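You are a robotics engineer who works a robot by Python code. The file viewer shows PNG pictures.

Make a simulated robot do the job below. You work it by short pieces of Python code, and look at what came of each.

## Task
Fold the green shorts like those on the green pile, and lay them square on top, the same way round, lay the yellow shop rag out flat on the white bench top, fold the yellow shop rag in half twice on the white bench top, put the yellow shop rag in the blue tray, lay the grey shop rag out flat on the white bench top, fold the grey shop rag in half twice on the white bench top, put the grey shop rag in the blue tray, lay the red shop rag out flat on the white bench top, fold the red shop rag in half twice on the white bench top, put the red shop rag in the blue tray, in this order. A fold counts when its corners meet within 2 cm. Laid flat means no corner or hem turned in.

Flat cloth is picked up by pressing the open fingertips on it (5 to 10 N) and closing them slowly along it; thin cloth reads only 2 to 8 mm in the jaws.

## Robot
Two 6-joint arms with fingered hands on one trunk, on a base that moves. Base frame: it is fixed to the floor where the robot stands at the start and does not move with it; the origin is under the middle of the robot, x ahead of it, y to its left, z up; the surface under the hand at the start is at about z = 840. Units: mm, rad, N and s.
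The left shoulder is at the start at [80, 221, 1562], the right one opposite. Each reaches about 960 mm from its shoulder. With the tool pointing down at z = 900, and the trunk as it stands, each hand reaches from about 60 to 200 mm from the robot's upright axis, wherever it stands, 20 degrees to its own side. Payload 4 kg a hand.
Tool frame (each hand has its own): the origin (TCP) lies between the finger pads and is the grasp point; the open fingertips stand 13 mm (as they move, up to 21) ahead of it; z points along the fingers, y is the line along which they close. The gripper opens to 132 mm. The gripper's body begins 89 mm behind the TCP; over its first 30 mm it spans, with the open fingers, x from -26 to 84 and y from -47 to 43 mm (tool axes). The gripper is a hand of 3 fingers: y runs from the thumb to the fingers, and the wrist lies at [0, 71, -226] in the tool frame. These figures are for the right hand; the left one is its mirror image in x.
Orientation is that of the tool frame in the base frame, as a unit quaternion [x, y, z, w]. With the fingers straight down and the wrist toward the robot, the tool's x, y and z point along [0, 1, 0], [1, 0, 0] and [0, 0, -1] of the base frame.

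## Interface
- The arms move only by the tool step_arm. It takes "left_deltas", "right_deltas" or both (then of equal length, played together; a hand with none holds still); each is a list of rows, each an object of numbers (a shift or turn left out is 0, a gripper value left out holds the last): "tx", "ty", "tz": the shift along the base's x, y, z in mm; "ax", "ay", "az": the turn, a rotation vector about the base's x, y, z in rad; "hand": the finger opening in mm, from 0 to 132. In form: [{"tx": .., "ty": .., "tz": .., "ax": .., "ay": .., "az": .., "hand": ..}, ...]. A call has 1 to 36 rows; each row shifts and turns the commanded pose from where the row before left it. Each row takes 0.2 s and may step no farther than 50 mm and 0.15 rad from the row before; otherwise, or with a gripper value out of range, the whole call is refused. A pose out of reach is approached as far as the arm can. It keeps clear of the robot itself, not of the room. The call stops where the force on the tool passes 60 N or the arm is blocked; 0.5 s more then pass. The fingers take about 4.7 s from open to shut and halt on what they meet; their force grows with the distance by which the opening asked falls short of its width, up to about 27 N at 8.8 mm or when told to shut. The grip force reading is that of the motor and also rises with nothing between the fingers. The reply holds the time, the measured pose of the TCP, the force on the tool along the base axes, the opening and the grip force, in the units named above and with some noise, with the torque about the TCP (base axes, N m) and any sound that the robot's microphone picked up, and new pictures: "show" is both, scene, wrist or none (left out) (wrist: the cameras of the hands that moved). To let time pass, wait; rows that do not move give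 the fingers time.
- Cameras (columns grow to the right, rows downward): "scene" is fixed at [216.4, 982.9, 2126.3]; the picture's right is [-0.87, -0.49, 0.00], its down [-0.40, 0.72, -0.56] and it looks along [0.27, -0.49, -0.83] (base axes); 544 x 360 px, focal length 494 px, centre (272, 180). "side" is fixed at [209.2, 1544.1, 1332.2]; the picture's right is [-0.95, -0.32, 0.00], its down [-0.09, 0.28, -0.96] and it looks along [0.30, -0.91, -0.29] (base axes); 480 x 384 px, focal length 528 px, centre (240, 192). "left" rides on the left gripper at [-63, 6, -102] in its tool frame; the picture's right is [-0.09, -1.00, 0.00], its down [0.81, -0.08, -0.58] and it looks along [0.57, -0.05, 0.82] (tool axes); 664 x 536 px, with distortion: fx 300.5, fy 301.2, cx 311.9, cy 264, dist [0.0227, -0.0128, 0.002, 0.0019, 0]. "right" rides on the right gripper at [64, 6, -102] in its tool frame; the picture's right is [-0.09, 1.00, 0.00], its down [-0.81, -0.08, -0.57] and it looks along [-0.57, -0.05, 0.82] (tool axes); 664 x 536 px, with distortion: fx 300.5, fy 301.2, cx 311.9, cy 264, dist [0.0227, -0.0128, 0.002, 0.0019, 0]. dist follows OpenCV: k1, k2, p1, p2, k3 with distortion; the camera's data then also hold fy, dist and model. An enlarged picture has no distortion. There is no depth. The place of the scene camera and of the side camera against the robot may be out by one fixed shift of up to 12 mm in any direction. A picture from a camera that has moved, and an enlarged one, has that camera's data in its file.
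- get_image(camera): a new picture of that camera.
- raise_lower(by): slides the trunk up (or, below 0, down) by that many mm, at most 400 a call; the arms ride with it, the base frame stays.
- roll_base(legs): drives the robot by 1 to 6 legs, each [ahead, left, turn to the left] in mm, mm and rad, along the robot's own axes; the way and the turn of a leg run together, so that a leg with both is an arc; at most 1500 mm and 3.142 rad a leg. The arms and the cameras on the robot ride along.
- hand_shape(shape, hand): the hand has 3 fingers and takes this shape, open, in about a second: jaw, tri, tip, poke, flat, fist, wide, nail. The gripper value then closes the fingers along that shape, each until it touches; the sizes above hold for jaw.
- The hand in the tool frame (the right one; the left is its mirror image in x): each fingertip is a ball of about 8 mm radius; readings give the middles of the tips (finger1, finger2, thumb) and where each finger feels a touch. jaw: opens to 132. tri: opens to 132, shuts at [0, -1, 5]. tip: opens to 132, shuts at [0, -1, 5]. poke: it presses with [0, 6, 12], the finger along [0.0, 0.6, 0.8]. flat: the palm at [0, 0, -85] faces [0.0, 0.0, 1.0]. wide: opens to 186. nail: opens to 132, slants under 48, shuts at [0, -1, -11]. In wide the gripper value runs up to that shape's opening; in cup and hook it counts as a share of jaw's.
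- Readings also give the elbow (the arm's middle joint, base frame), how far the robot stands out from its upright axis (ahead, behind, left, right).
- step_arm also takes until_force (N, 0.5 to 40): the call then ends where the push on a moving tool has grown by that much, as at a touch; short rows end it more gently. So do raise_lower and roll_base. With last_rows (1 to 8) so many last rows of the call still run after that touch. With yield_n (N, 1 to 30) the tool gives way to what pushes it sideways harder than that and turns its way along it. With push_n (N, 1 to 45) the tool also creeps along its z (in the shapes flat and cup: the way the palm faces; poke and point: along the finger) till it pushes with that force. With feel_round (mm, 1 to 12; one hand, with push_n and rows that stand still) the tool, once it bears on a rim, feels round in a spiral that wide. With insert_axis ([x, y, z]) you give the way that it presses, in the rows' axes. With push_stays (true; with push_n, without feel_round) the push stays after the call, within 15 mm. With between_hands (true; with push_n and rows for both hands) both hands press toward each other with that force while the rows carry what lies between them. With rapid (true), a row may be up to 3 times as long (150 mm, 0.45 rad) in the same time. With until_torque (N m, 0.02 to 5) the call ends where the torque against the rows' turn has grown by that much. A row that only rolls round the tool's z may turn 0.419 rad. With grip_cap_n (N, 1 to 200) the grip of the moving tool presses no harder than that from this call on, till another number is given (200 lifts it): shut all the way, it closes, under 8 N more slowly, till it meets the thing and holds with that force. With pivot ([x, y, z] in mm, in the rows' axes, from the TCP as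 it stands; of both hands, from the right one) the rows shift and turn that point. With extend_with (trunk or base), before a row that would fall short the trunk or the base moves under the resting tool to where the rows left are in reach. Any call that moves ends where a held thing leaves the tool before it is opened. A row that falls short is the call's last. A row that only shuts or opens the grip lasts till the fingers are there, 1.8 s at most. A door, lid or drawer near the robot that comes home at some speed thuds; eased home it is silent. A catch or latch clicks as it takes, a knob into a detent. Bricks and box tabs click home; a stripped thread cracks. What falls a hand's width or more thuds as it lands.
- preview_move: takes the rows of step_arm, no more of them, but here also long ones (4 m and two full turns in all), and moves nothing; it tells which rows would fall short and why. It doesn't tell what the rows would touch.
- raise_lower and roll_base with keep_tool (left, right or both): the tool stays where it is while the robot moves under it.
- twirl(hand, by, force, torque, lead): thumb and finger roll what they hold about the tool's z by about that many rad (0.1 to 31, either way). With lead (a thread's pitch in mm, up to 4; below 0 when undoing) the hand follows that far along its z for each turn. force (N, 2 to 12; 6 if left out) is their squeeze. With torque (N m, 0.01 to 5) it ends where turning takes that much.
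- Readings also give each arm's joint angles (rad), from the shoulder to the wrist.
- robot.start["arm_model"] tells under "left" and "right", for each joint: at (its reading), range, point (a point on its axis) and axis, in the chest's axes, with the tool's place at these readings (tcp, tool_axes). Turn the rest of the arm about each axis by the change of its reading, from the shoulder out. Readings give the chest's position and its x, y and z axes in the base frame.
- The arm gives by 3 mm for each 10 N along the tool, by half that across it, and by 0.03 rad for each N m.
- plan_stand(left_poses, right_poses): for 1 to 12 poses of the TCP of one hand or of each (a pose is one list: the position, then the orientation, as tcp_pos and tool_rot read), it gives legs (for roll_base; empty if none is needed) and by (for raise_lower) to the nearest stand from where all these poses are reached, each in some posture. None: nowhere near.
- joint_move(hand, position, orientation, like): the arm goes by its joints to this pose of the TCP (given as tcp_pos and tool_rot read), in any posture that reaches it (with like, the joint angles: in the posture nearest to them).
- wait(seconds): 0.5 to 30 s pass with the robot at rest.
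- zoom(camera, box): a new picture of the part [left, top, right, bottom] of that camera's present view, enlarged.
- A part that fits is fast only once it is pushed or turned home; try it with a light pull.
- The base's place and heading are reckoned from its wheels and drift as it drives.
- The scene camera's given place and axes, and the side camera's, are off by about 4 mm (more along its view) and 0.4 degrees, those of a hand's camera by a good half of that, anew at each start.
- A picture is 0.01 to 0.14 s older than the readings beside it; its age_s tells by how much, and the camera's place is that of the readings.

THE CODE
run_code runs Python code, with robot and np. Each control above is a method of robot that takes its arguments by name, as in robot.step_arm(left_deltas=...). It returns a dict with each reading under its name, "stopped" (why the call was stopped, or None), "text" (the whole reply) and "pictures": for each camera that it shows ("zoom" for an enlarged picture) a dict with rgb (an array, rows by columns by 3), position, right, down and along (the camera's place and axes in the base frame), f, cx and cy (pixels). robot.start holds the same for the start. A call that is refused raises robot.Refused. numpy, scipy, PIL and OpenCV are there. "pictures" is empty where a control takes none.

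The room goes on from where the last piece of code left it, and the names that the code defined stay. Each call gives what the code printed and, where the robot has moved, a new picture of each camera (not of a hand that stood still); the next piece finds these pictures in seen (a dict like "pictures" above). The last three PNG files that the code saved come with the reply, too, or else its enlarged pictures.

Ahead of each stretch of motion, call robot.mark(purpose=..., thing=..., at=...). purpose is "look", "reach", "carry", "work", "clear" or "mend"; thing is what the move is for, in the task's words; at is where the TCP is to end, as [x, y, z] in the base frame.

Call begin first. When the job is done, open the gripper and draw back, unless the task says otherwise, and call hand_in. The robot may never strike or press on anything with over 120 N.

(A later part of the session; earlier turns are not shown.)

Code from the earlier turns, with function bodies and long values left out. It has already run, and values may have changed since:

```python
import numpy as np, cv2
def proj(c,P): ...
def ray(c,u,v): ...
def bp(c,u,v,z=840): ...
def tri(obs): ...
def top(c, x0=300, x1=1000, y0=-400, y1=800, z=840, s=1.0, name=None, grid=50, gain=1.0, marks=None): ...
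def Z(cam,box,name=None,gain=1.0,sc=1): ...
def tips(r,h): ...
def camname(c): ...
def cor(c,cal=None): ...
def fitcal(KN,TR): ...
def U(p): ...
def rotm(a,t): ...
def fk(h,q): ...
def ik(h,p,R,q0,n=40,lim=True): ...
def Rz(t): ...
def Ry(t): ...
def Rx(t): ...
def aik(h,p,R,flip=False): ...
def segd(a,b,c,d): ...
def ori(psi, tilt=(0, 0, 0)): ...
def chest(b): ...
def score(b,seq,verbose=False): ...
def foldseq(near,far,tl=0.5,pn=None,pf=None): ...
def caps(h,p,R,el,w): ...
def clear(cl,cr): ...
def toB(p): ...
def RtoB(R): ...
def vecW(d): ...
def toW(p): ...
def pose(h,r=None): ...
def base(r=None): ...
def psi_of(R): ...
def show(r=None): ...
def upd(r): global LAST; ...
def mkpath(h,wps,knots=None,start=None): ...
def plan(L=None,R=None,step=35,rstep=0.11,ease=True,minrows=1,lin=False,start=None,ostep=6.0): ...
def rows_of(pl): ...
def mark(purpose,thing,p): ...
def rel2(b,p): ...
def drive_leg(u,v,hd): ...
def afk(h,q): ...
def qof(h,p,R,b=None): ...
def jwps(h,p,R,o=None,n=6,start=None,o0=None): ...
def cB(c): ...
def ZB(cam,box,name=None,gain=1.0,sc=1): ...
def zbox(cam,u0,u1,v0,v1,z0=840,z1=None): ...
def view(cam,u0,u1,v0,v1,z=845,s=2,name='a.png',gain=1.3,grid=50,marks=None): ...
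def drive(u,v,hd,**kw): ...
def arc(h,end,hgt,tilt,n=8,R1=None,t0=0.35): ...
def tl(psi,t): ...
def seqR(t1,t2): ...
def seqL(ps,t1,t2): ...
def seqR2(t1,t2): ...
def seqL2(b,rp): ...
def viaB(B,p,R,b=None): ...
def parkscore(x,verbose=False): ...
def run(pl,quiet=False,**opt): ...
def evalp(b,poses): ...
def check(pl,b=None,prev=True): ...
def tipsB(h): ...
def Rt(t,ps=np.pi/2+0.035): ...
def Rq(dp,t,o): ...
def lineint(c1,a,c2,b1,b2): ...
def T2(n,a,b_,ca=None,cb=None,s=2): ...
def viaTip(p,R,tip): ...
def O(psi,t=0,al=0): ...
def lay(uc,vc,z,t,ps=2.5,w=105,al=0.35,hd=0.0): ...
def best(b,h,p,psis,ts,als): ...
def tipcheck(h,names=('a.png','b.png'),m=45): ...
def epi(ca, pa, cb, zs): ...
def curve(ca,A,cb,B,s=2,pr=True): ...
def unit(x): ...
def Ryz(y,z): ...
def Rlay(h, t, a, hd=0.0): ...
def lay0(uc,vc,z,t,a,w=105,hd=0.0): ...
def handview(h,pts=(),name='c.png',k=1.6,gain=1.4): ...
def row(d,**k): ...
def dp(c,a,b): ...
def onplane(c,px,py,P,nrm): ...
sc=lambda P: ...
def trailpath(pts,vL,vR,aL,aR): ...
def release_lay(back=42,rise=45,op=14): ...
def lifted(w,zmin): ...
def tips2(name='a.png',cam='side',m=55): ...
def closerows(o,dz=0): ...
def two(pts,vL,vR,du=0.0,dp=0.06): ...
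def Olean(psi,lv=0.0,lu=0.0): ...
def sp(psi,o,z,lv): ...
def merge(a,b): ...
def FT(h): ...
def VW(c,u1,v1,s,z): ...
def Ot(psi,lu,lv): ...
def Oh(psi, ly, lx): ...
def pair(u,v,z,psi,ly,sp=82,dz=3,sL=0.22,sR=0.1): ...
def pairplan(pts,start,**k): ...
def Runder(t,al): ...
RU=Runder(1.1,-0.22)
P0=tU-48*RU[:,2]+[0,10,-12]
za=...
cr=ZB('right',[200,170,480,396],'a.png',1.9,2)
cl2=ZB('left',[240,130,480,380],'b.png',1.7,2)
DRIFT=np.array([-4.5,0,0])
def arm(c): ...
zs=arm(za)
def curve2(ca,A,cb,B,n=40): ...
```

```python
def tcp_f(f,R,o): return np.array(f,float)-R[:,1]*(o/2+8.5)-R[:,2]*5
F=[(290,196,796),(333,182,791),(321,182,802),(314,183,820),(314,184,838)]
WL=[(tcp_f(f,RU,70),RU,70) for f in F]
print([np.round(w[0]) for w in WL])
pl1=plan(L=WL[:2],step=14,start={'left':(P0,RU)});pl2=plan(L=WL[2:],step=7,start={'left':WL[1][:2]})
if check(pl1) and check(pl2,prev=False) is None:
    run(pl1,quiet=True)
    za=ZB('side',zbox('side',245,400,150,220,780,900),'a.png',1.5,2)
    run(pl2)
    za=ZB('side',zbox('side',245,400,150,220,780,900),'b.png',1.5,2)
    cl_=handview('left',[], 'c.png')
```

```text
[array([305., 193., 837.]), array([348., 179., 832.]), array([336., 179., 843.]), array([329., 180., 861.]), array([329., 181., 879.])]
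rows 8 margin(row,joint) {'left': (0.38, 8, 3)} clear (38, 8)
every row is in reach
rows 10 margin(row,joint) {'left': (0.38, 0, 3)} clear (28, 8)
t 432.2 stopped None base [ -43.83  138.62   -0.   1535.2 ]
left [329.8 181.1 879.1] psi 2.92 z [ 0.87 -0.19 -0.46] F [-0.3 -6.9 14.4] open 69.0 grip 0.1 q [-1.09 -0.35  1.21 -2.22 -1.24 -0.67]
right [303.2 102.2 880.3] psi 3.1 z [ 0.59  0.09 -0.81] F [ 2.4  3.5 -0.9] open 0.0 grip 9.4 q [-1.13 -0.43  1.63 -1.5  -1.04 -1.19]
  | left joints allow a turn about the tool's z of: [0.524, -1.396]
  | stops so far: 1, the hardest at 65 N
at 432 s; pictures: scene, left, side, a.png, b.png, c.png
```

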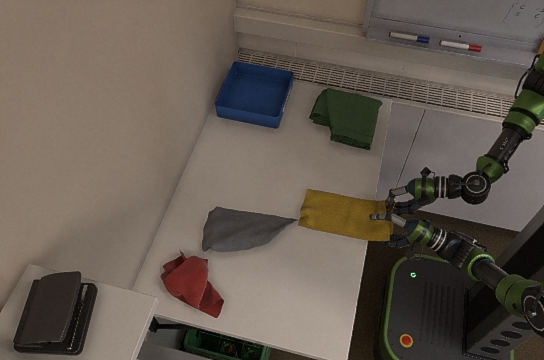

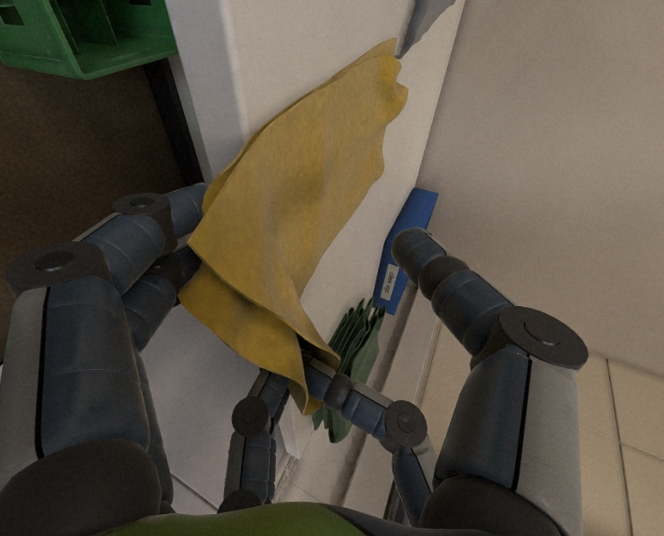

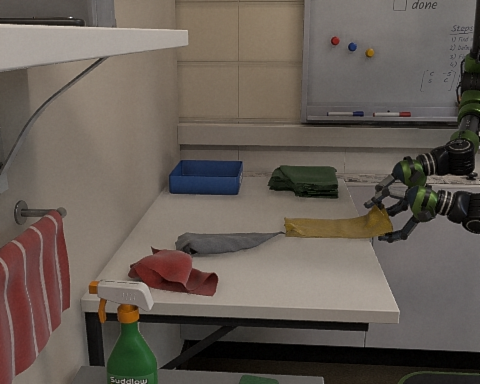

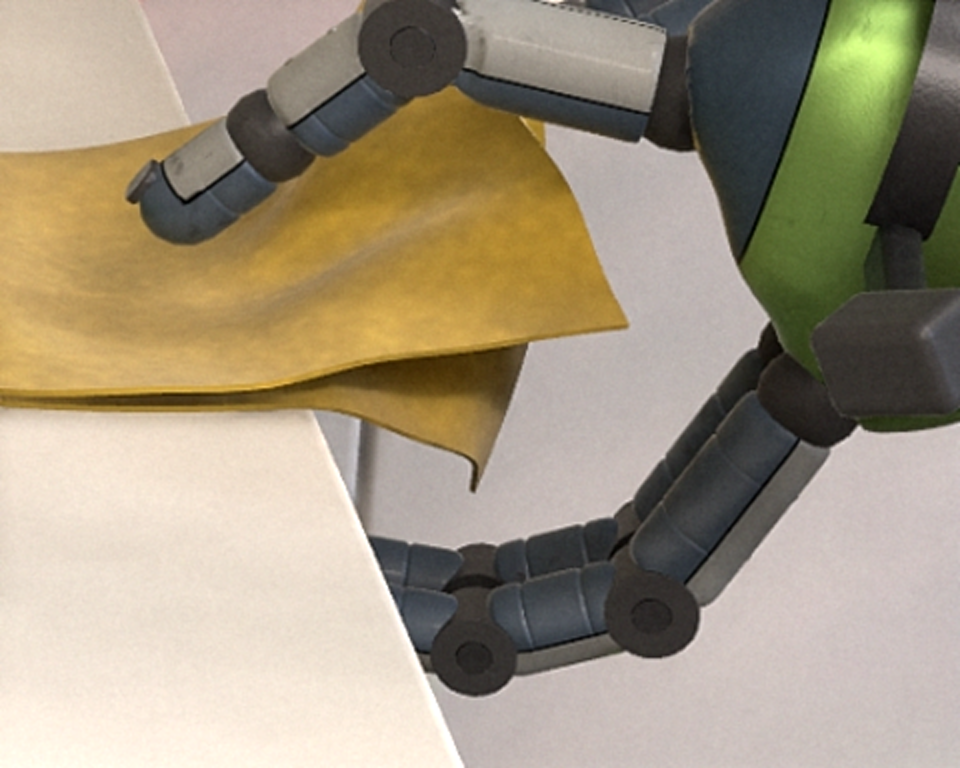

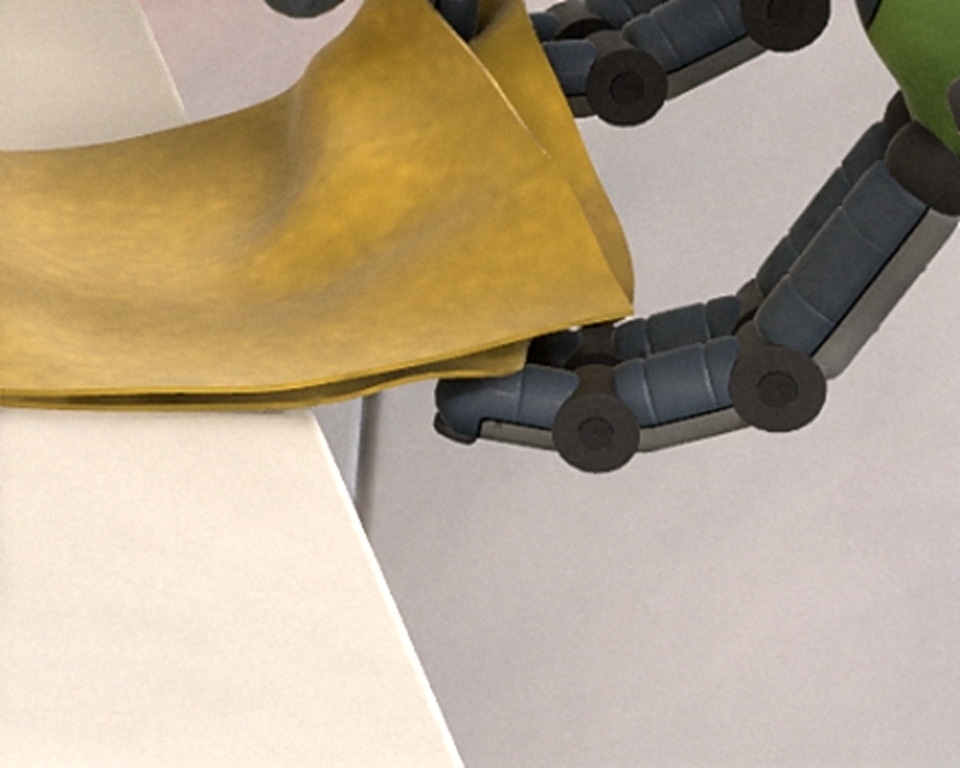

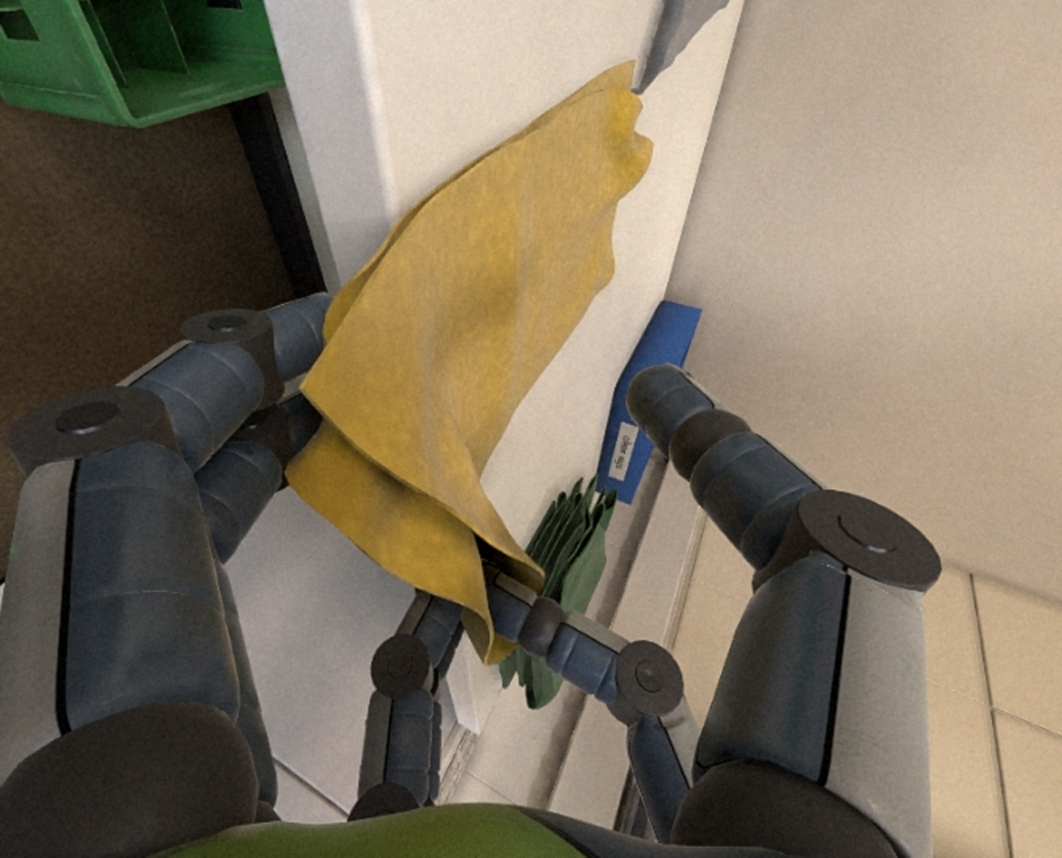

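```python
cl2=ZB('left',[100,150,300,350],'b.png',2.0,2)
cr=ZB('right',[250,170,530,396],'a.png',1.9,2)
za=ZB('side',zbox('side',275,350,160,210,825,865),'c.png',1.9,2)
```

```text
at 432 s; pictures: b.png, a.png, c.png
```

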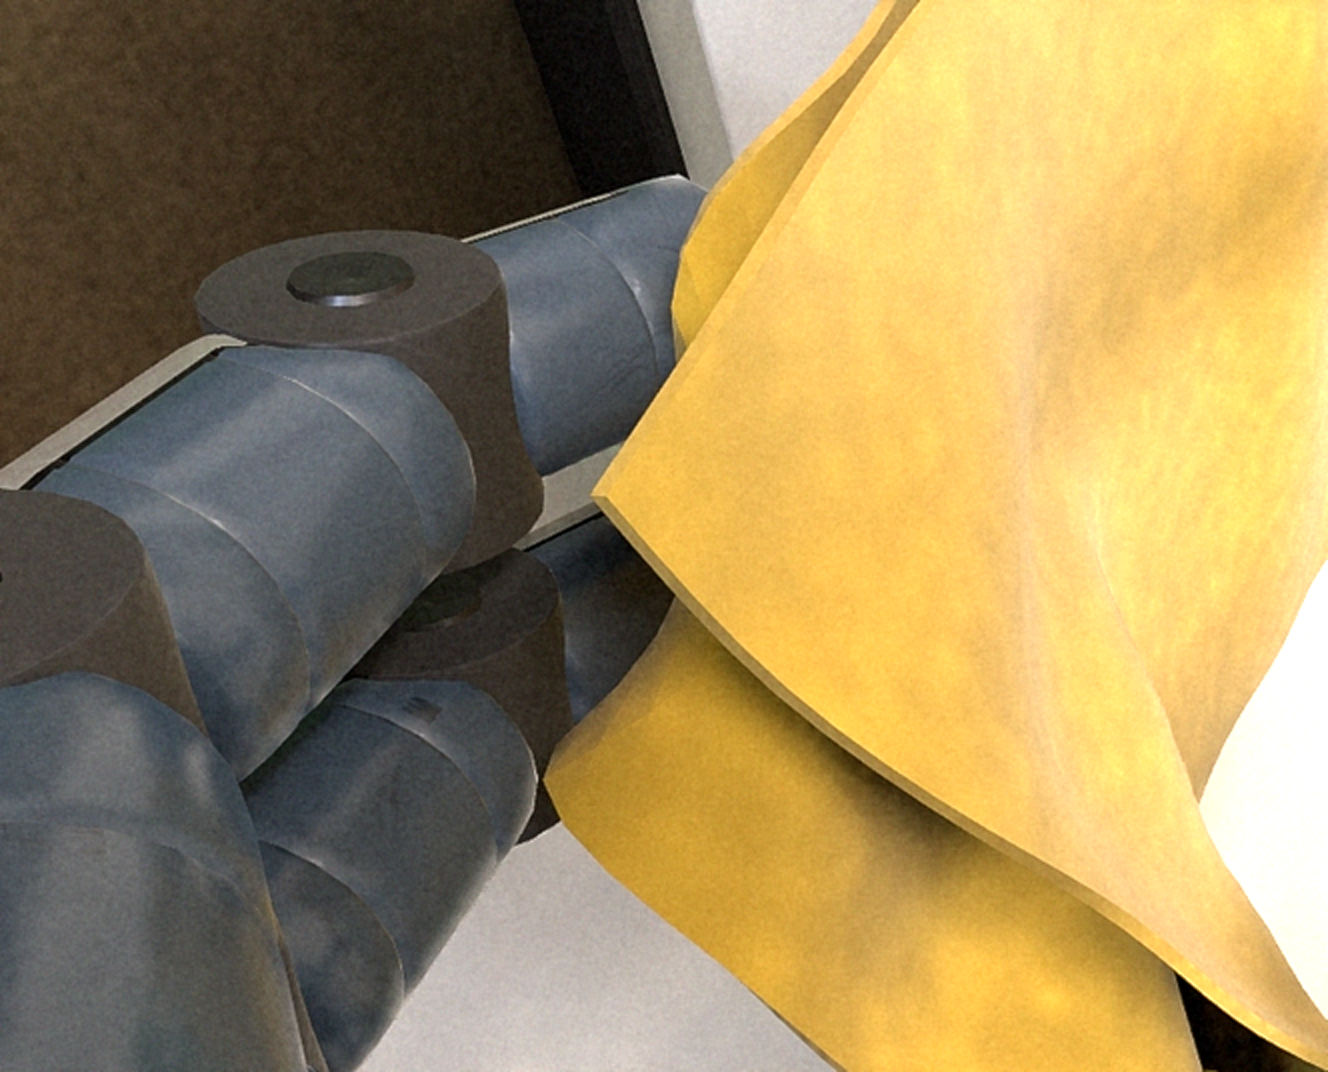

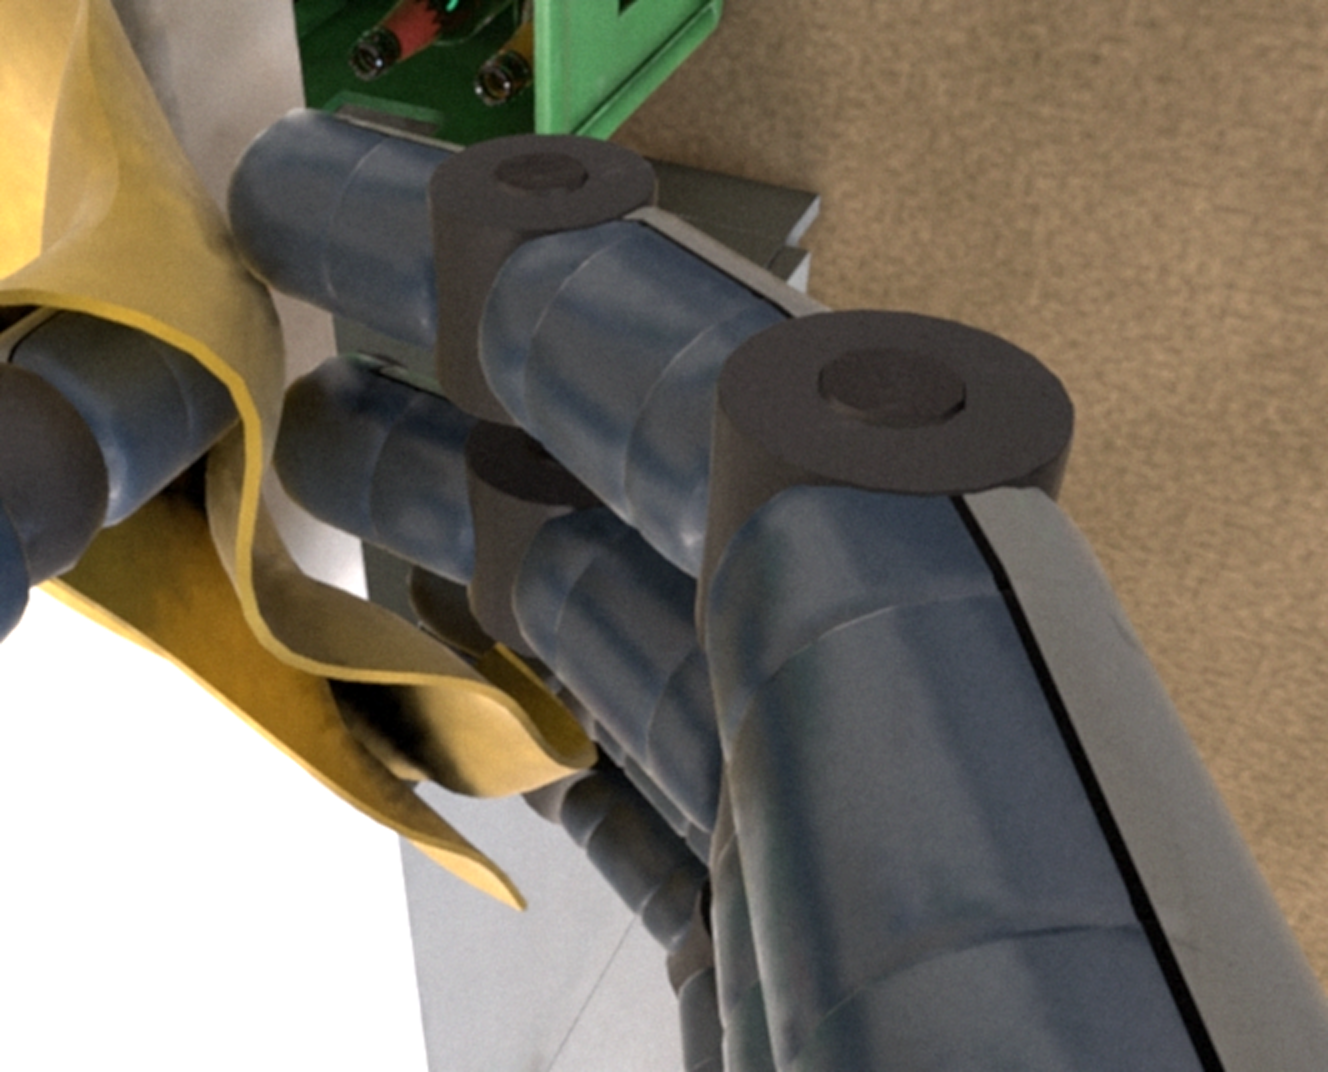

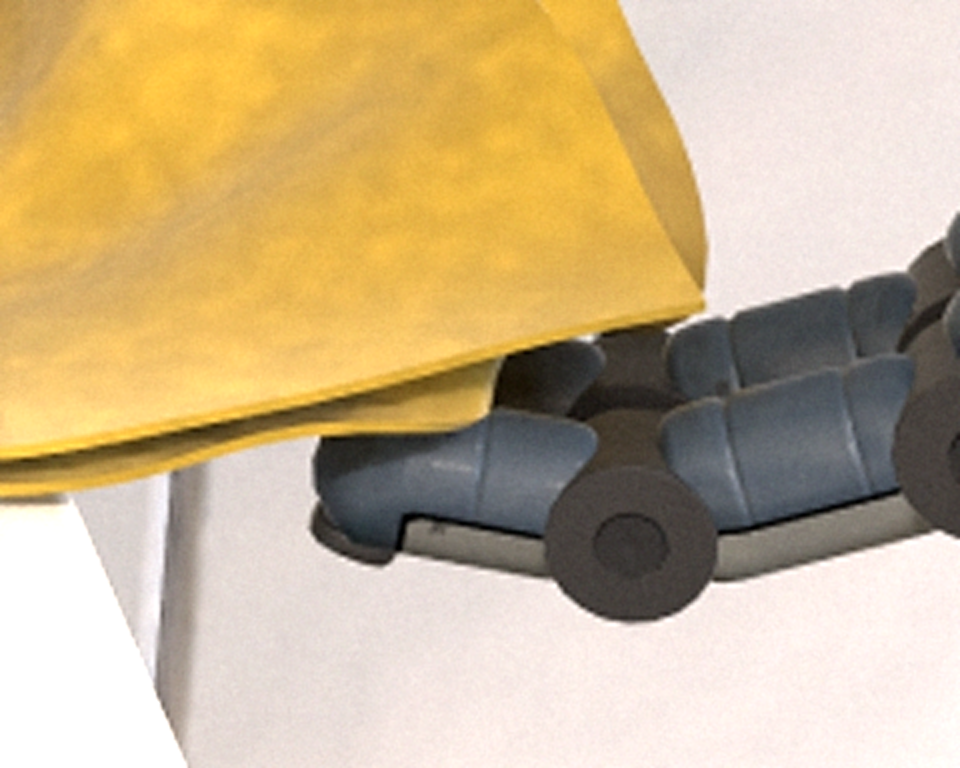

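```python
show()
import inspect
```

```text
t 432.2 stopped None base [ -43.83  138.62   -0.   1535.2 ]
left [329.8 181.1 879.1] psi 2.92 z [ 0.87 -0.19 -0.46] F [-0.3 -6.9 14.4] open 69.0 grip 0.1 q [-1.09 -0.35  1.21 -2.22 -1.24 -0.67]
right [303.2 102.2 880.3] psi 3.1 z [ 0.59  0.09 -0.81] F [ 2.4  3.5 -0.9] open 0.0 grip 9.4 q [-1.13 -0.43  1.63 -1.5  -1.04 -1.19]
  | left joints allow a turn about the tool's z of: [0.524, -1.396]
  | stops so far: 1, the hardest at 65 N
at 432 s; pictures: none, as the robot has not moved
```

```python
za=ZB('side',zbox('side',250,600,60,240,820,900),'a.png',1.4,2)
zb=ZB('scene',zbox('scene',250,600,60,240,820,900),'b.png',1.4,2)
cl=handview('left',tipsB('left'),'c.png')
print(tipsB('left'),tipsB('right'))
```

```text
[[317.43716134 196.14586659 839.03797781]
 [312.44240691 172.36921648 837.80779983]
 [351.99651644 176.63837324 916.74002848]] [[302.49136124  91.22712045 871.36272561]
 [300.18252693 115.33099484 872.92877915]
 [314.1939698  102.1300129  882.05037685]]
at 432 s; pictures: a.png, b.png, c.png
```

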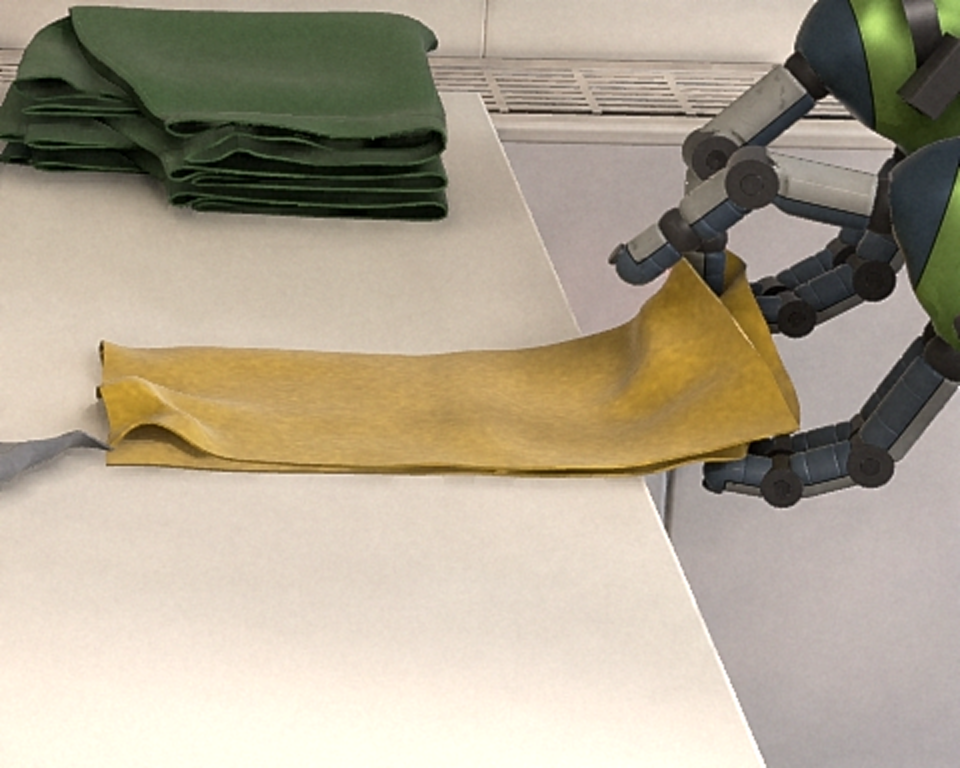

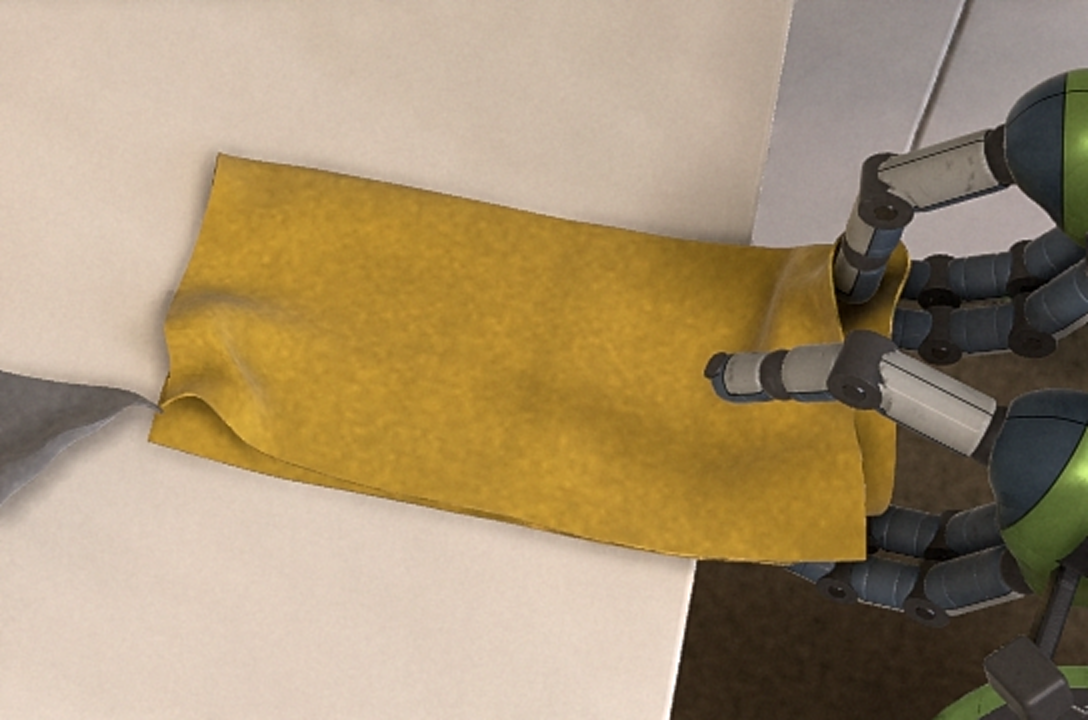

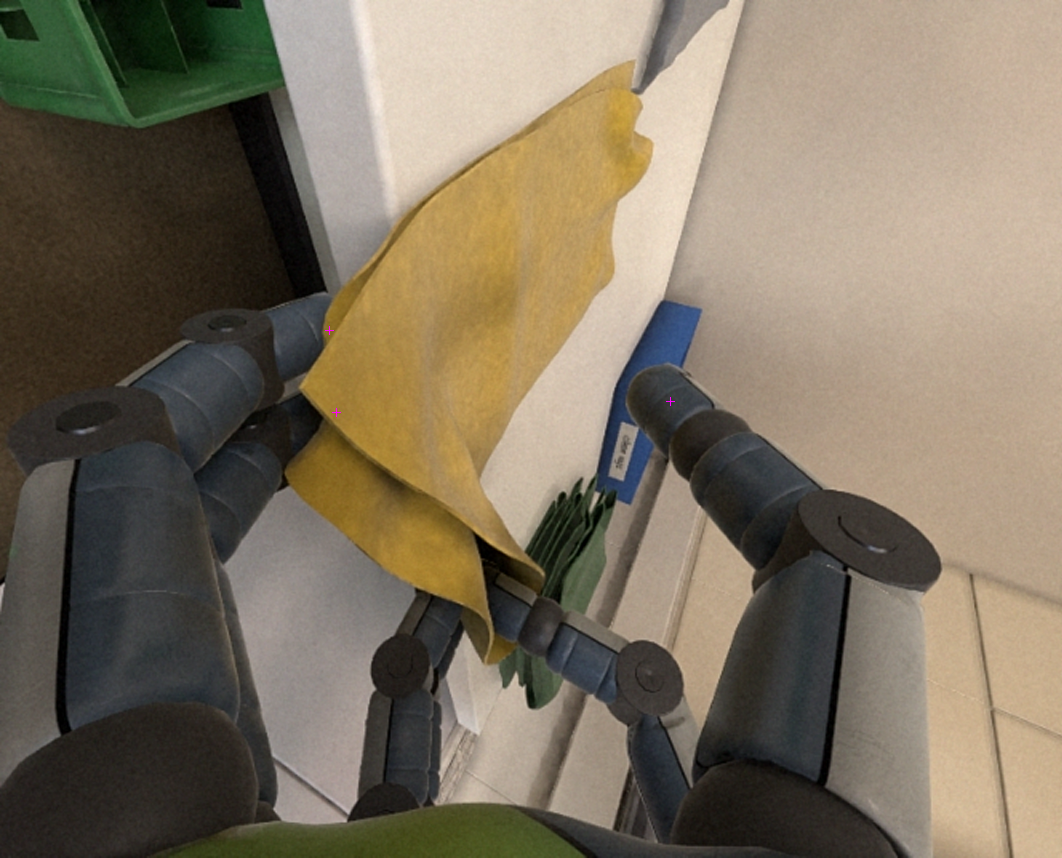

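```python
za=ZB('side',zbox('side',265,365,160,215,825,885),'a.png',1.7,2)
zb=ZB('scene',zbox('scene',265,365,130,225,825,885),'b.png',1.6,2)
cr=handview('right',tipsB('left'),'c.png')
```

```text
at 432 s; pictures: a.png, b.png, c.png
```

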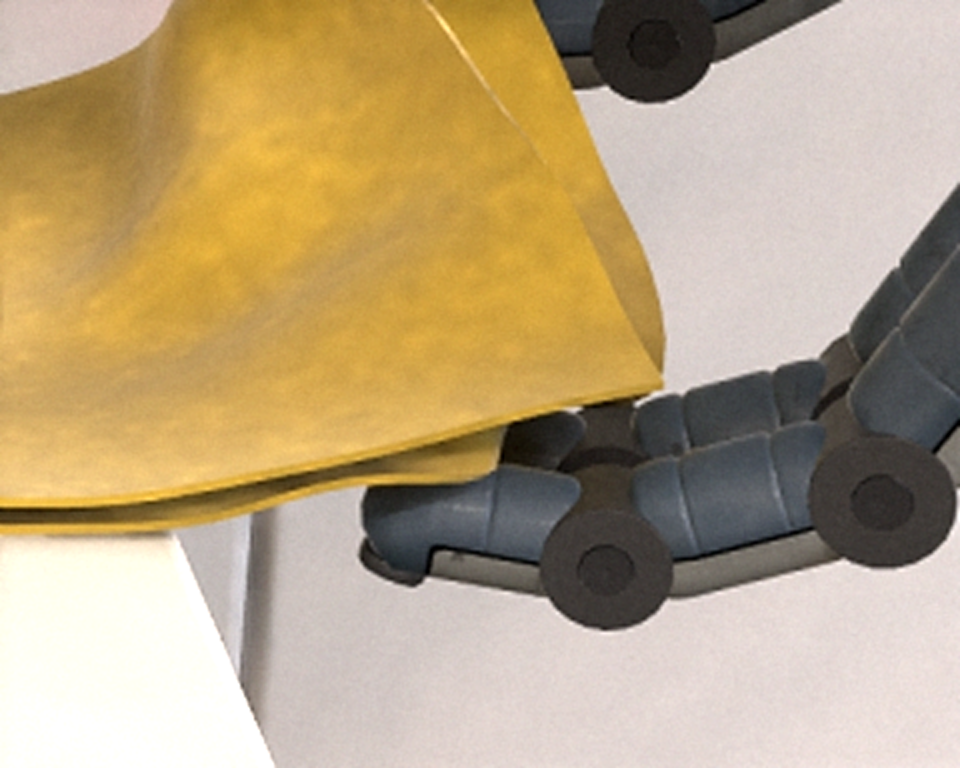

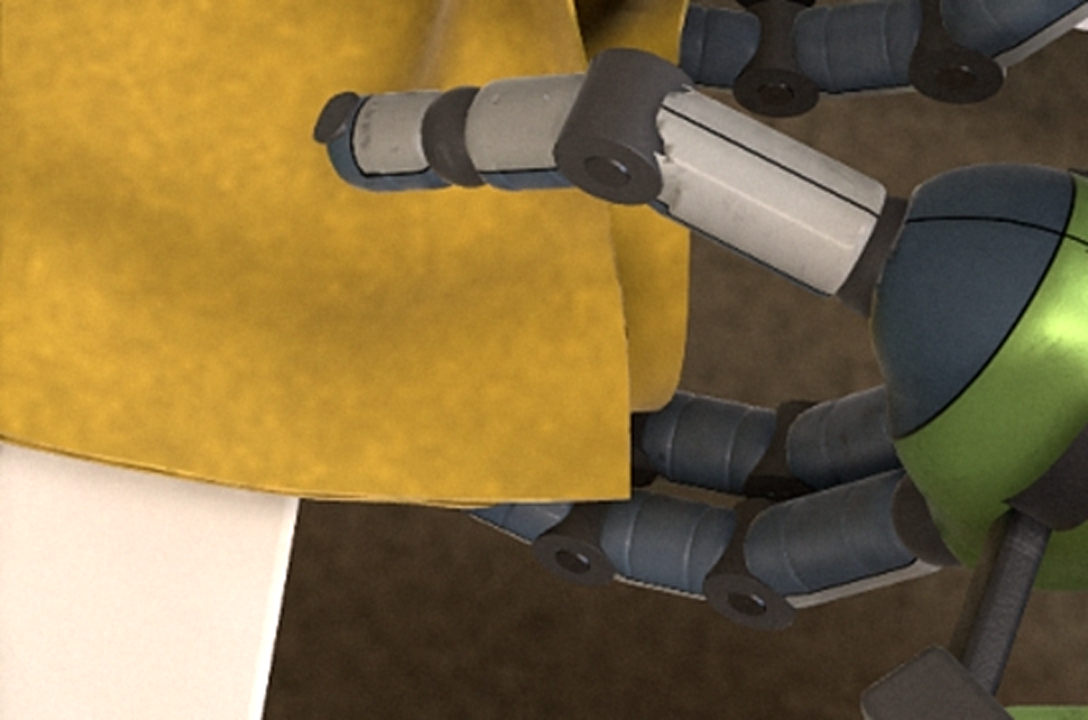

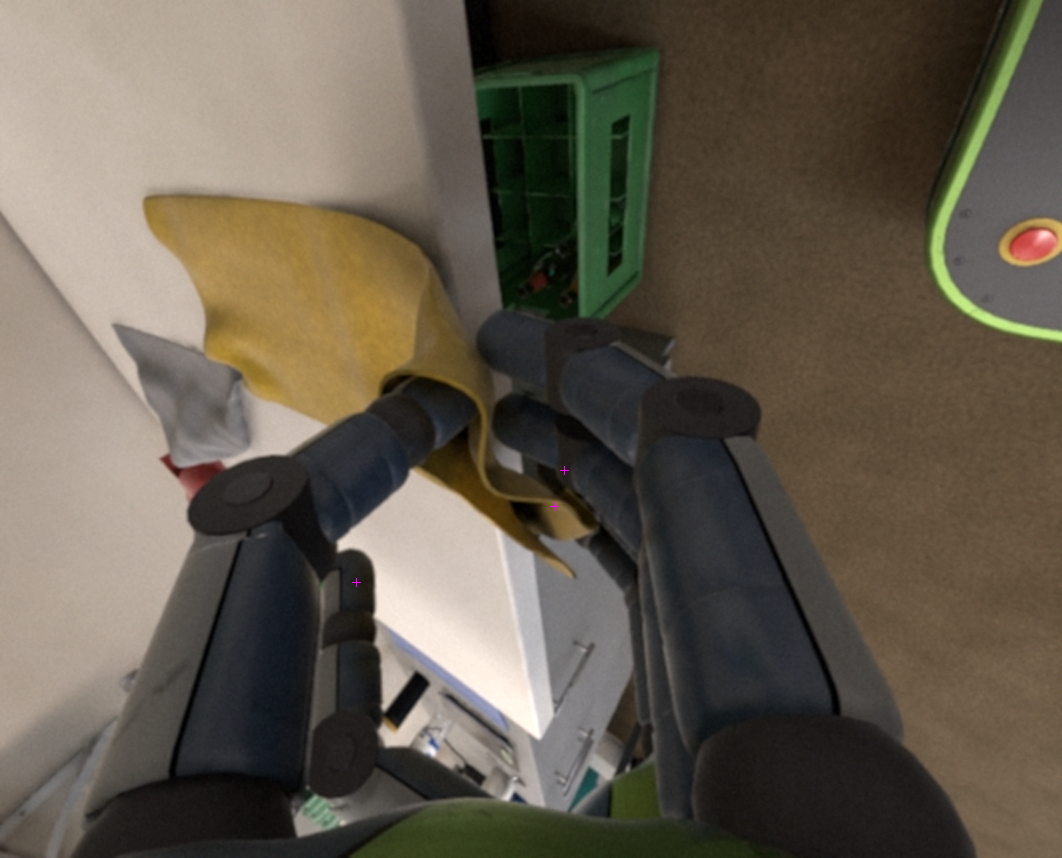

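```python
zr=ZB('right',[280,270,400,375],'a.png',1.8,2)
zl=ZB('left',[150,160,290,330],'b.png',1.6,2)
print(zr['position'],zr['along'],zr['right'],zr['down'])
```

```text
[240.73143425  30.20084628 953.7       ] [ 0.50802557  0.63980248 -0.5767    ] [-0.8082326   0.12263649 -0.5758    ] [-0.29763678  0.75878332  0.5794    ]
at 432 s; pictures: a.png, b.png
```

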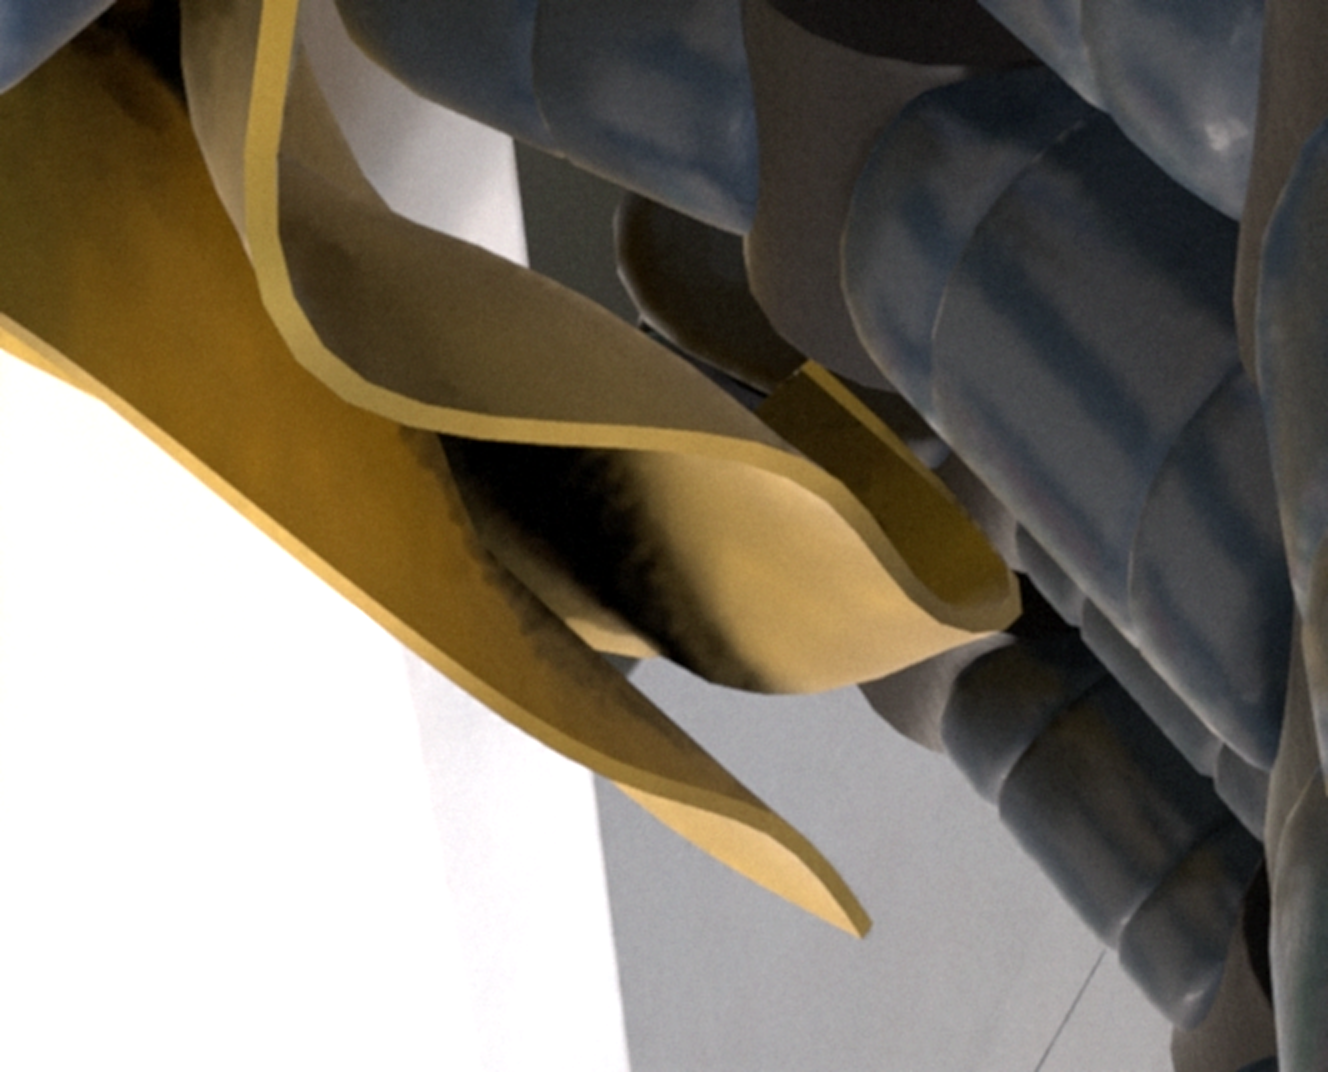

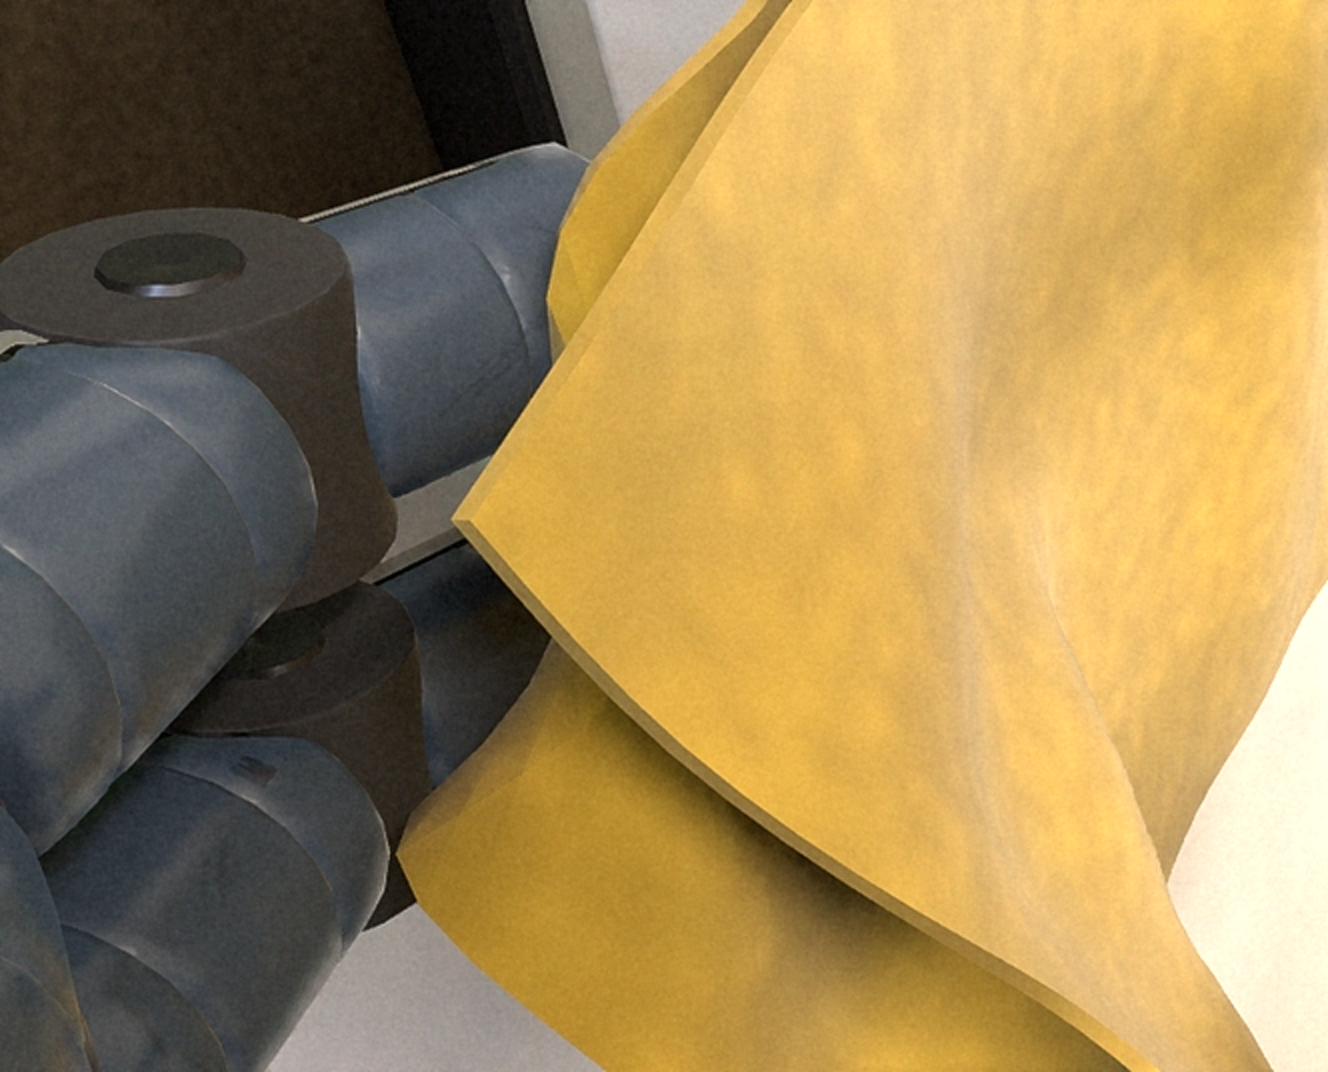

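```python
print('tip',[bp(zr,806/2,363/2,z).round(1) for z in (843,847,851)])
print('hem fold',[bp(zr,1000/2,620/2,z).round(1) for z in (850,855,860)])
p1=tcp_f((309,184,812),RU,69)
pl=plan(L=[(p1,RU,69)],step=10)
check(pl)
mark('mend','yellow shop rag',p1)
run(pl)
za=ZB('side',zbox('side',265,365,160,215,800,885),'a.png',1.7,2)
zr=ZB('right',[270,240,420,375],'b.png',1.8,2)
zl=ZB('left',[120,160,340,400],'c.png',1.6,2)
print(np.round(tipsB('left'),1))
```

```text
tip [array([308.8, 176.1, 843. ]), array([306.3, 170.9, 847. ]), array([303.9, 165.6, 851. ])]
hem fold [array([292. , 182.8, 850. ]), array([289.5, 175.4, 855. ]), array([287.1, 168.1, 860. ])]
rows 5 margin(row,joint) {'left': (0.61, 5, 3)} clear (29, 2)
every row is in reach
t 433.6 stopped None base [ -43.76  138.5    -0.   1535.2 ]
left [323.6 180.1 852.2] psi 2.93 z [ 0.87 -0.2  -0.45] F [-0.5 -7.5 15.2] open 69.0 grip 0.0 q [-1.13 -0.28  1.04 -2.23 -1.32 -0.59]
right [303.3 102.2 880.3] psi 3.1 z [ 0.59  0.09 -0.81] F [ 2.1  3.4 -0.7] open 0.0 grip 10.0 q [-1.13 -0.43  1.63 -1.5  -1.04 -1.19]
  | left joints allow a turn about the tool's z of: [0.524, -5.061]
  | stops so far: 1, the hardest at 65 N
[[311.5 194.9 811.9]
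 [306.3 171.1 810.9]
 [345.5 175.8 890. ]]
at 434 s; pictures: scene, left, side, a.png, b.png, c.png
```

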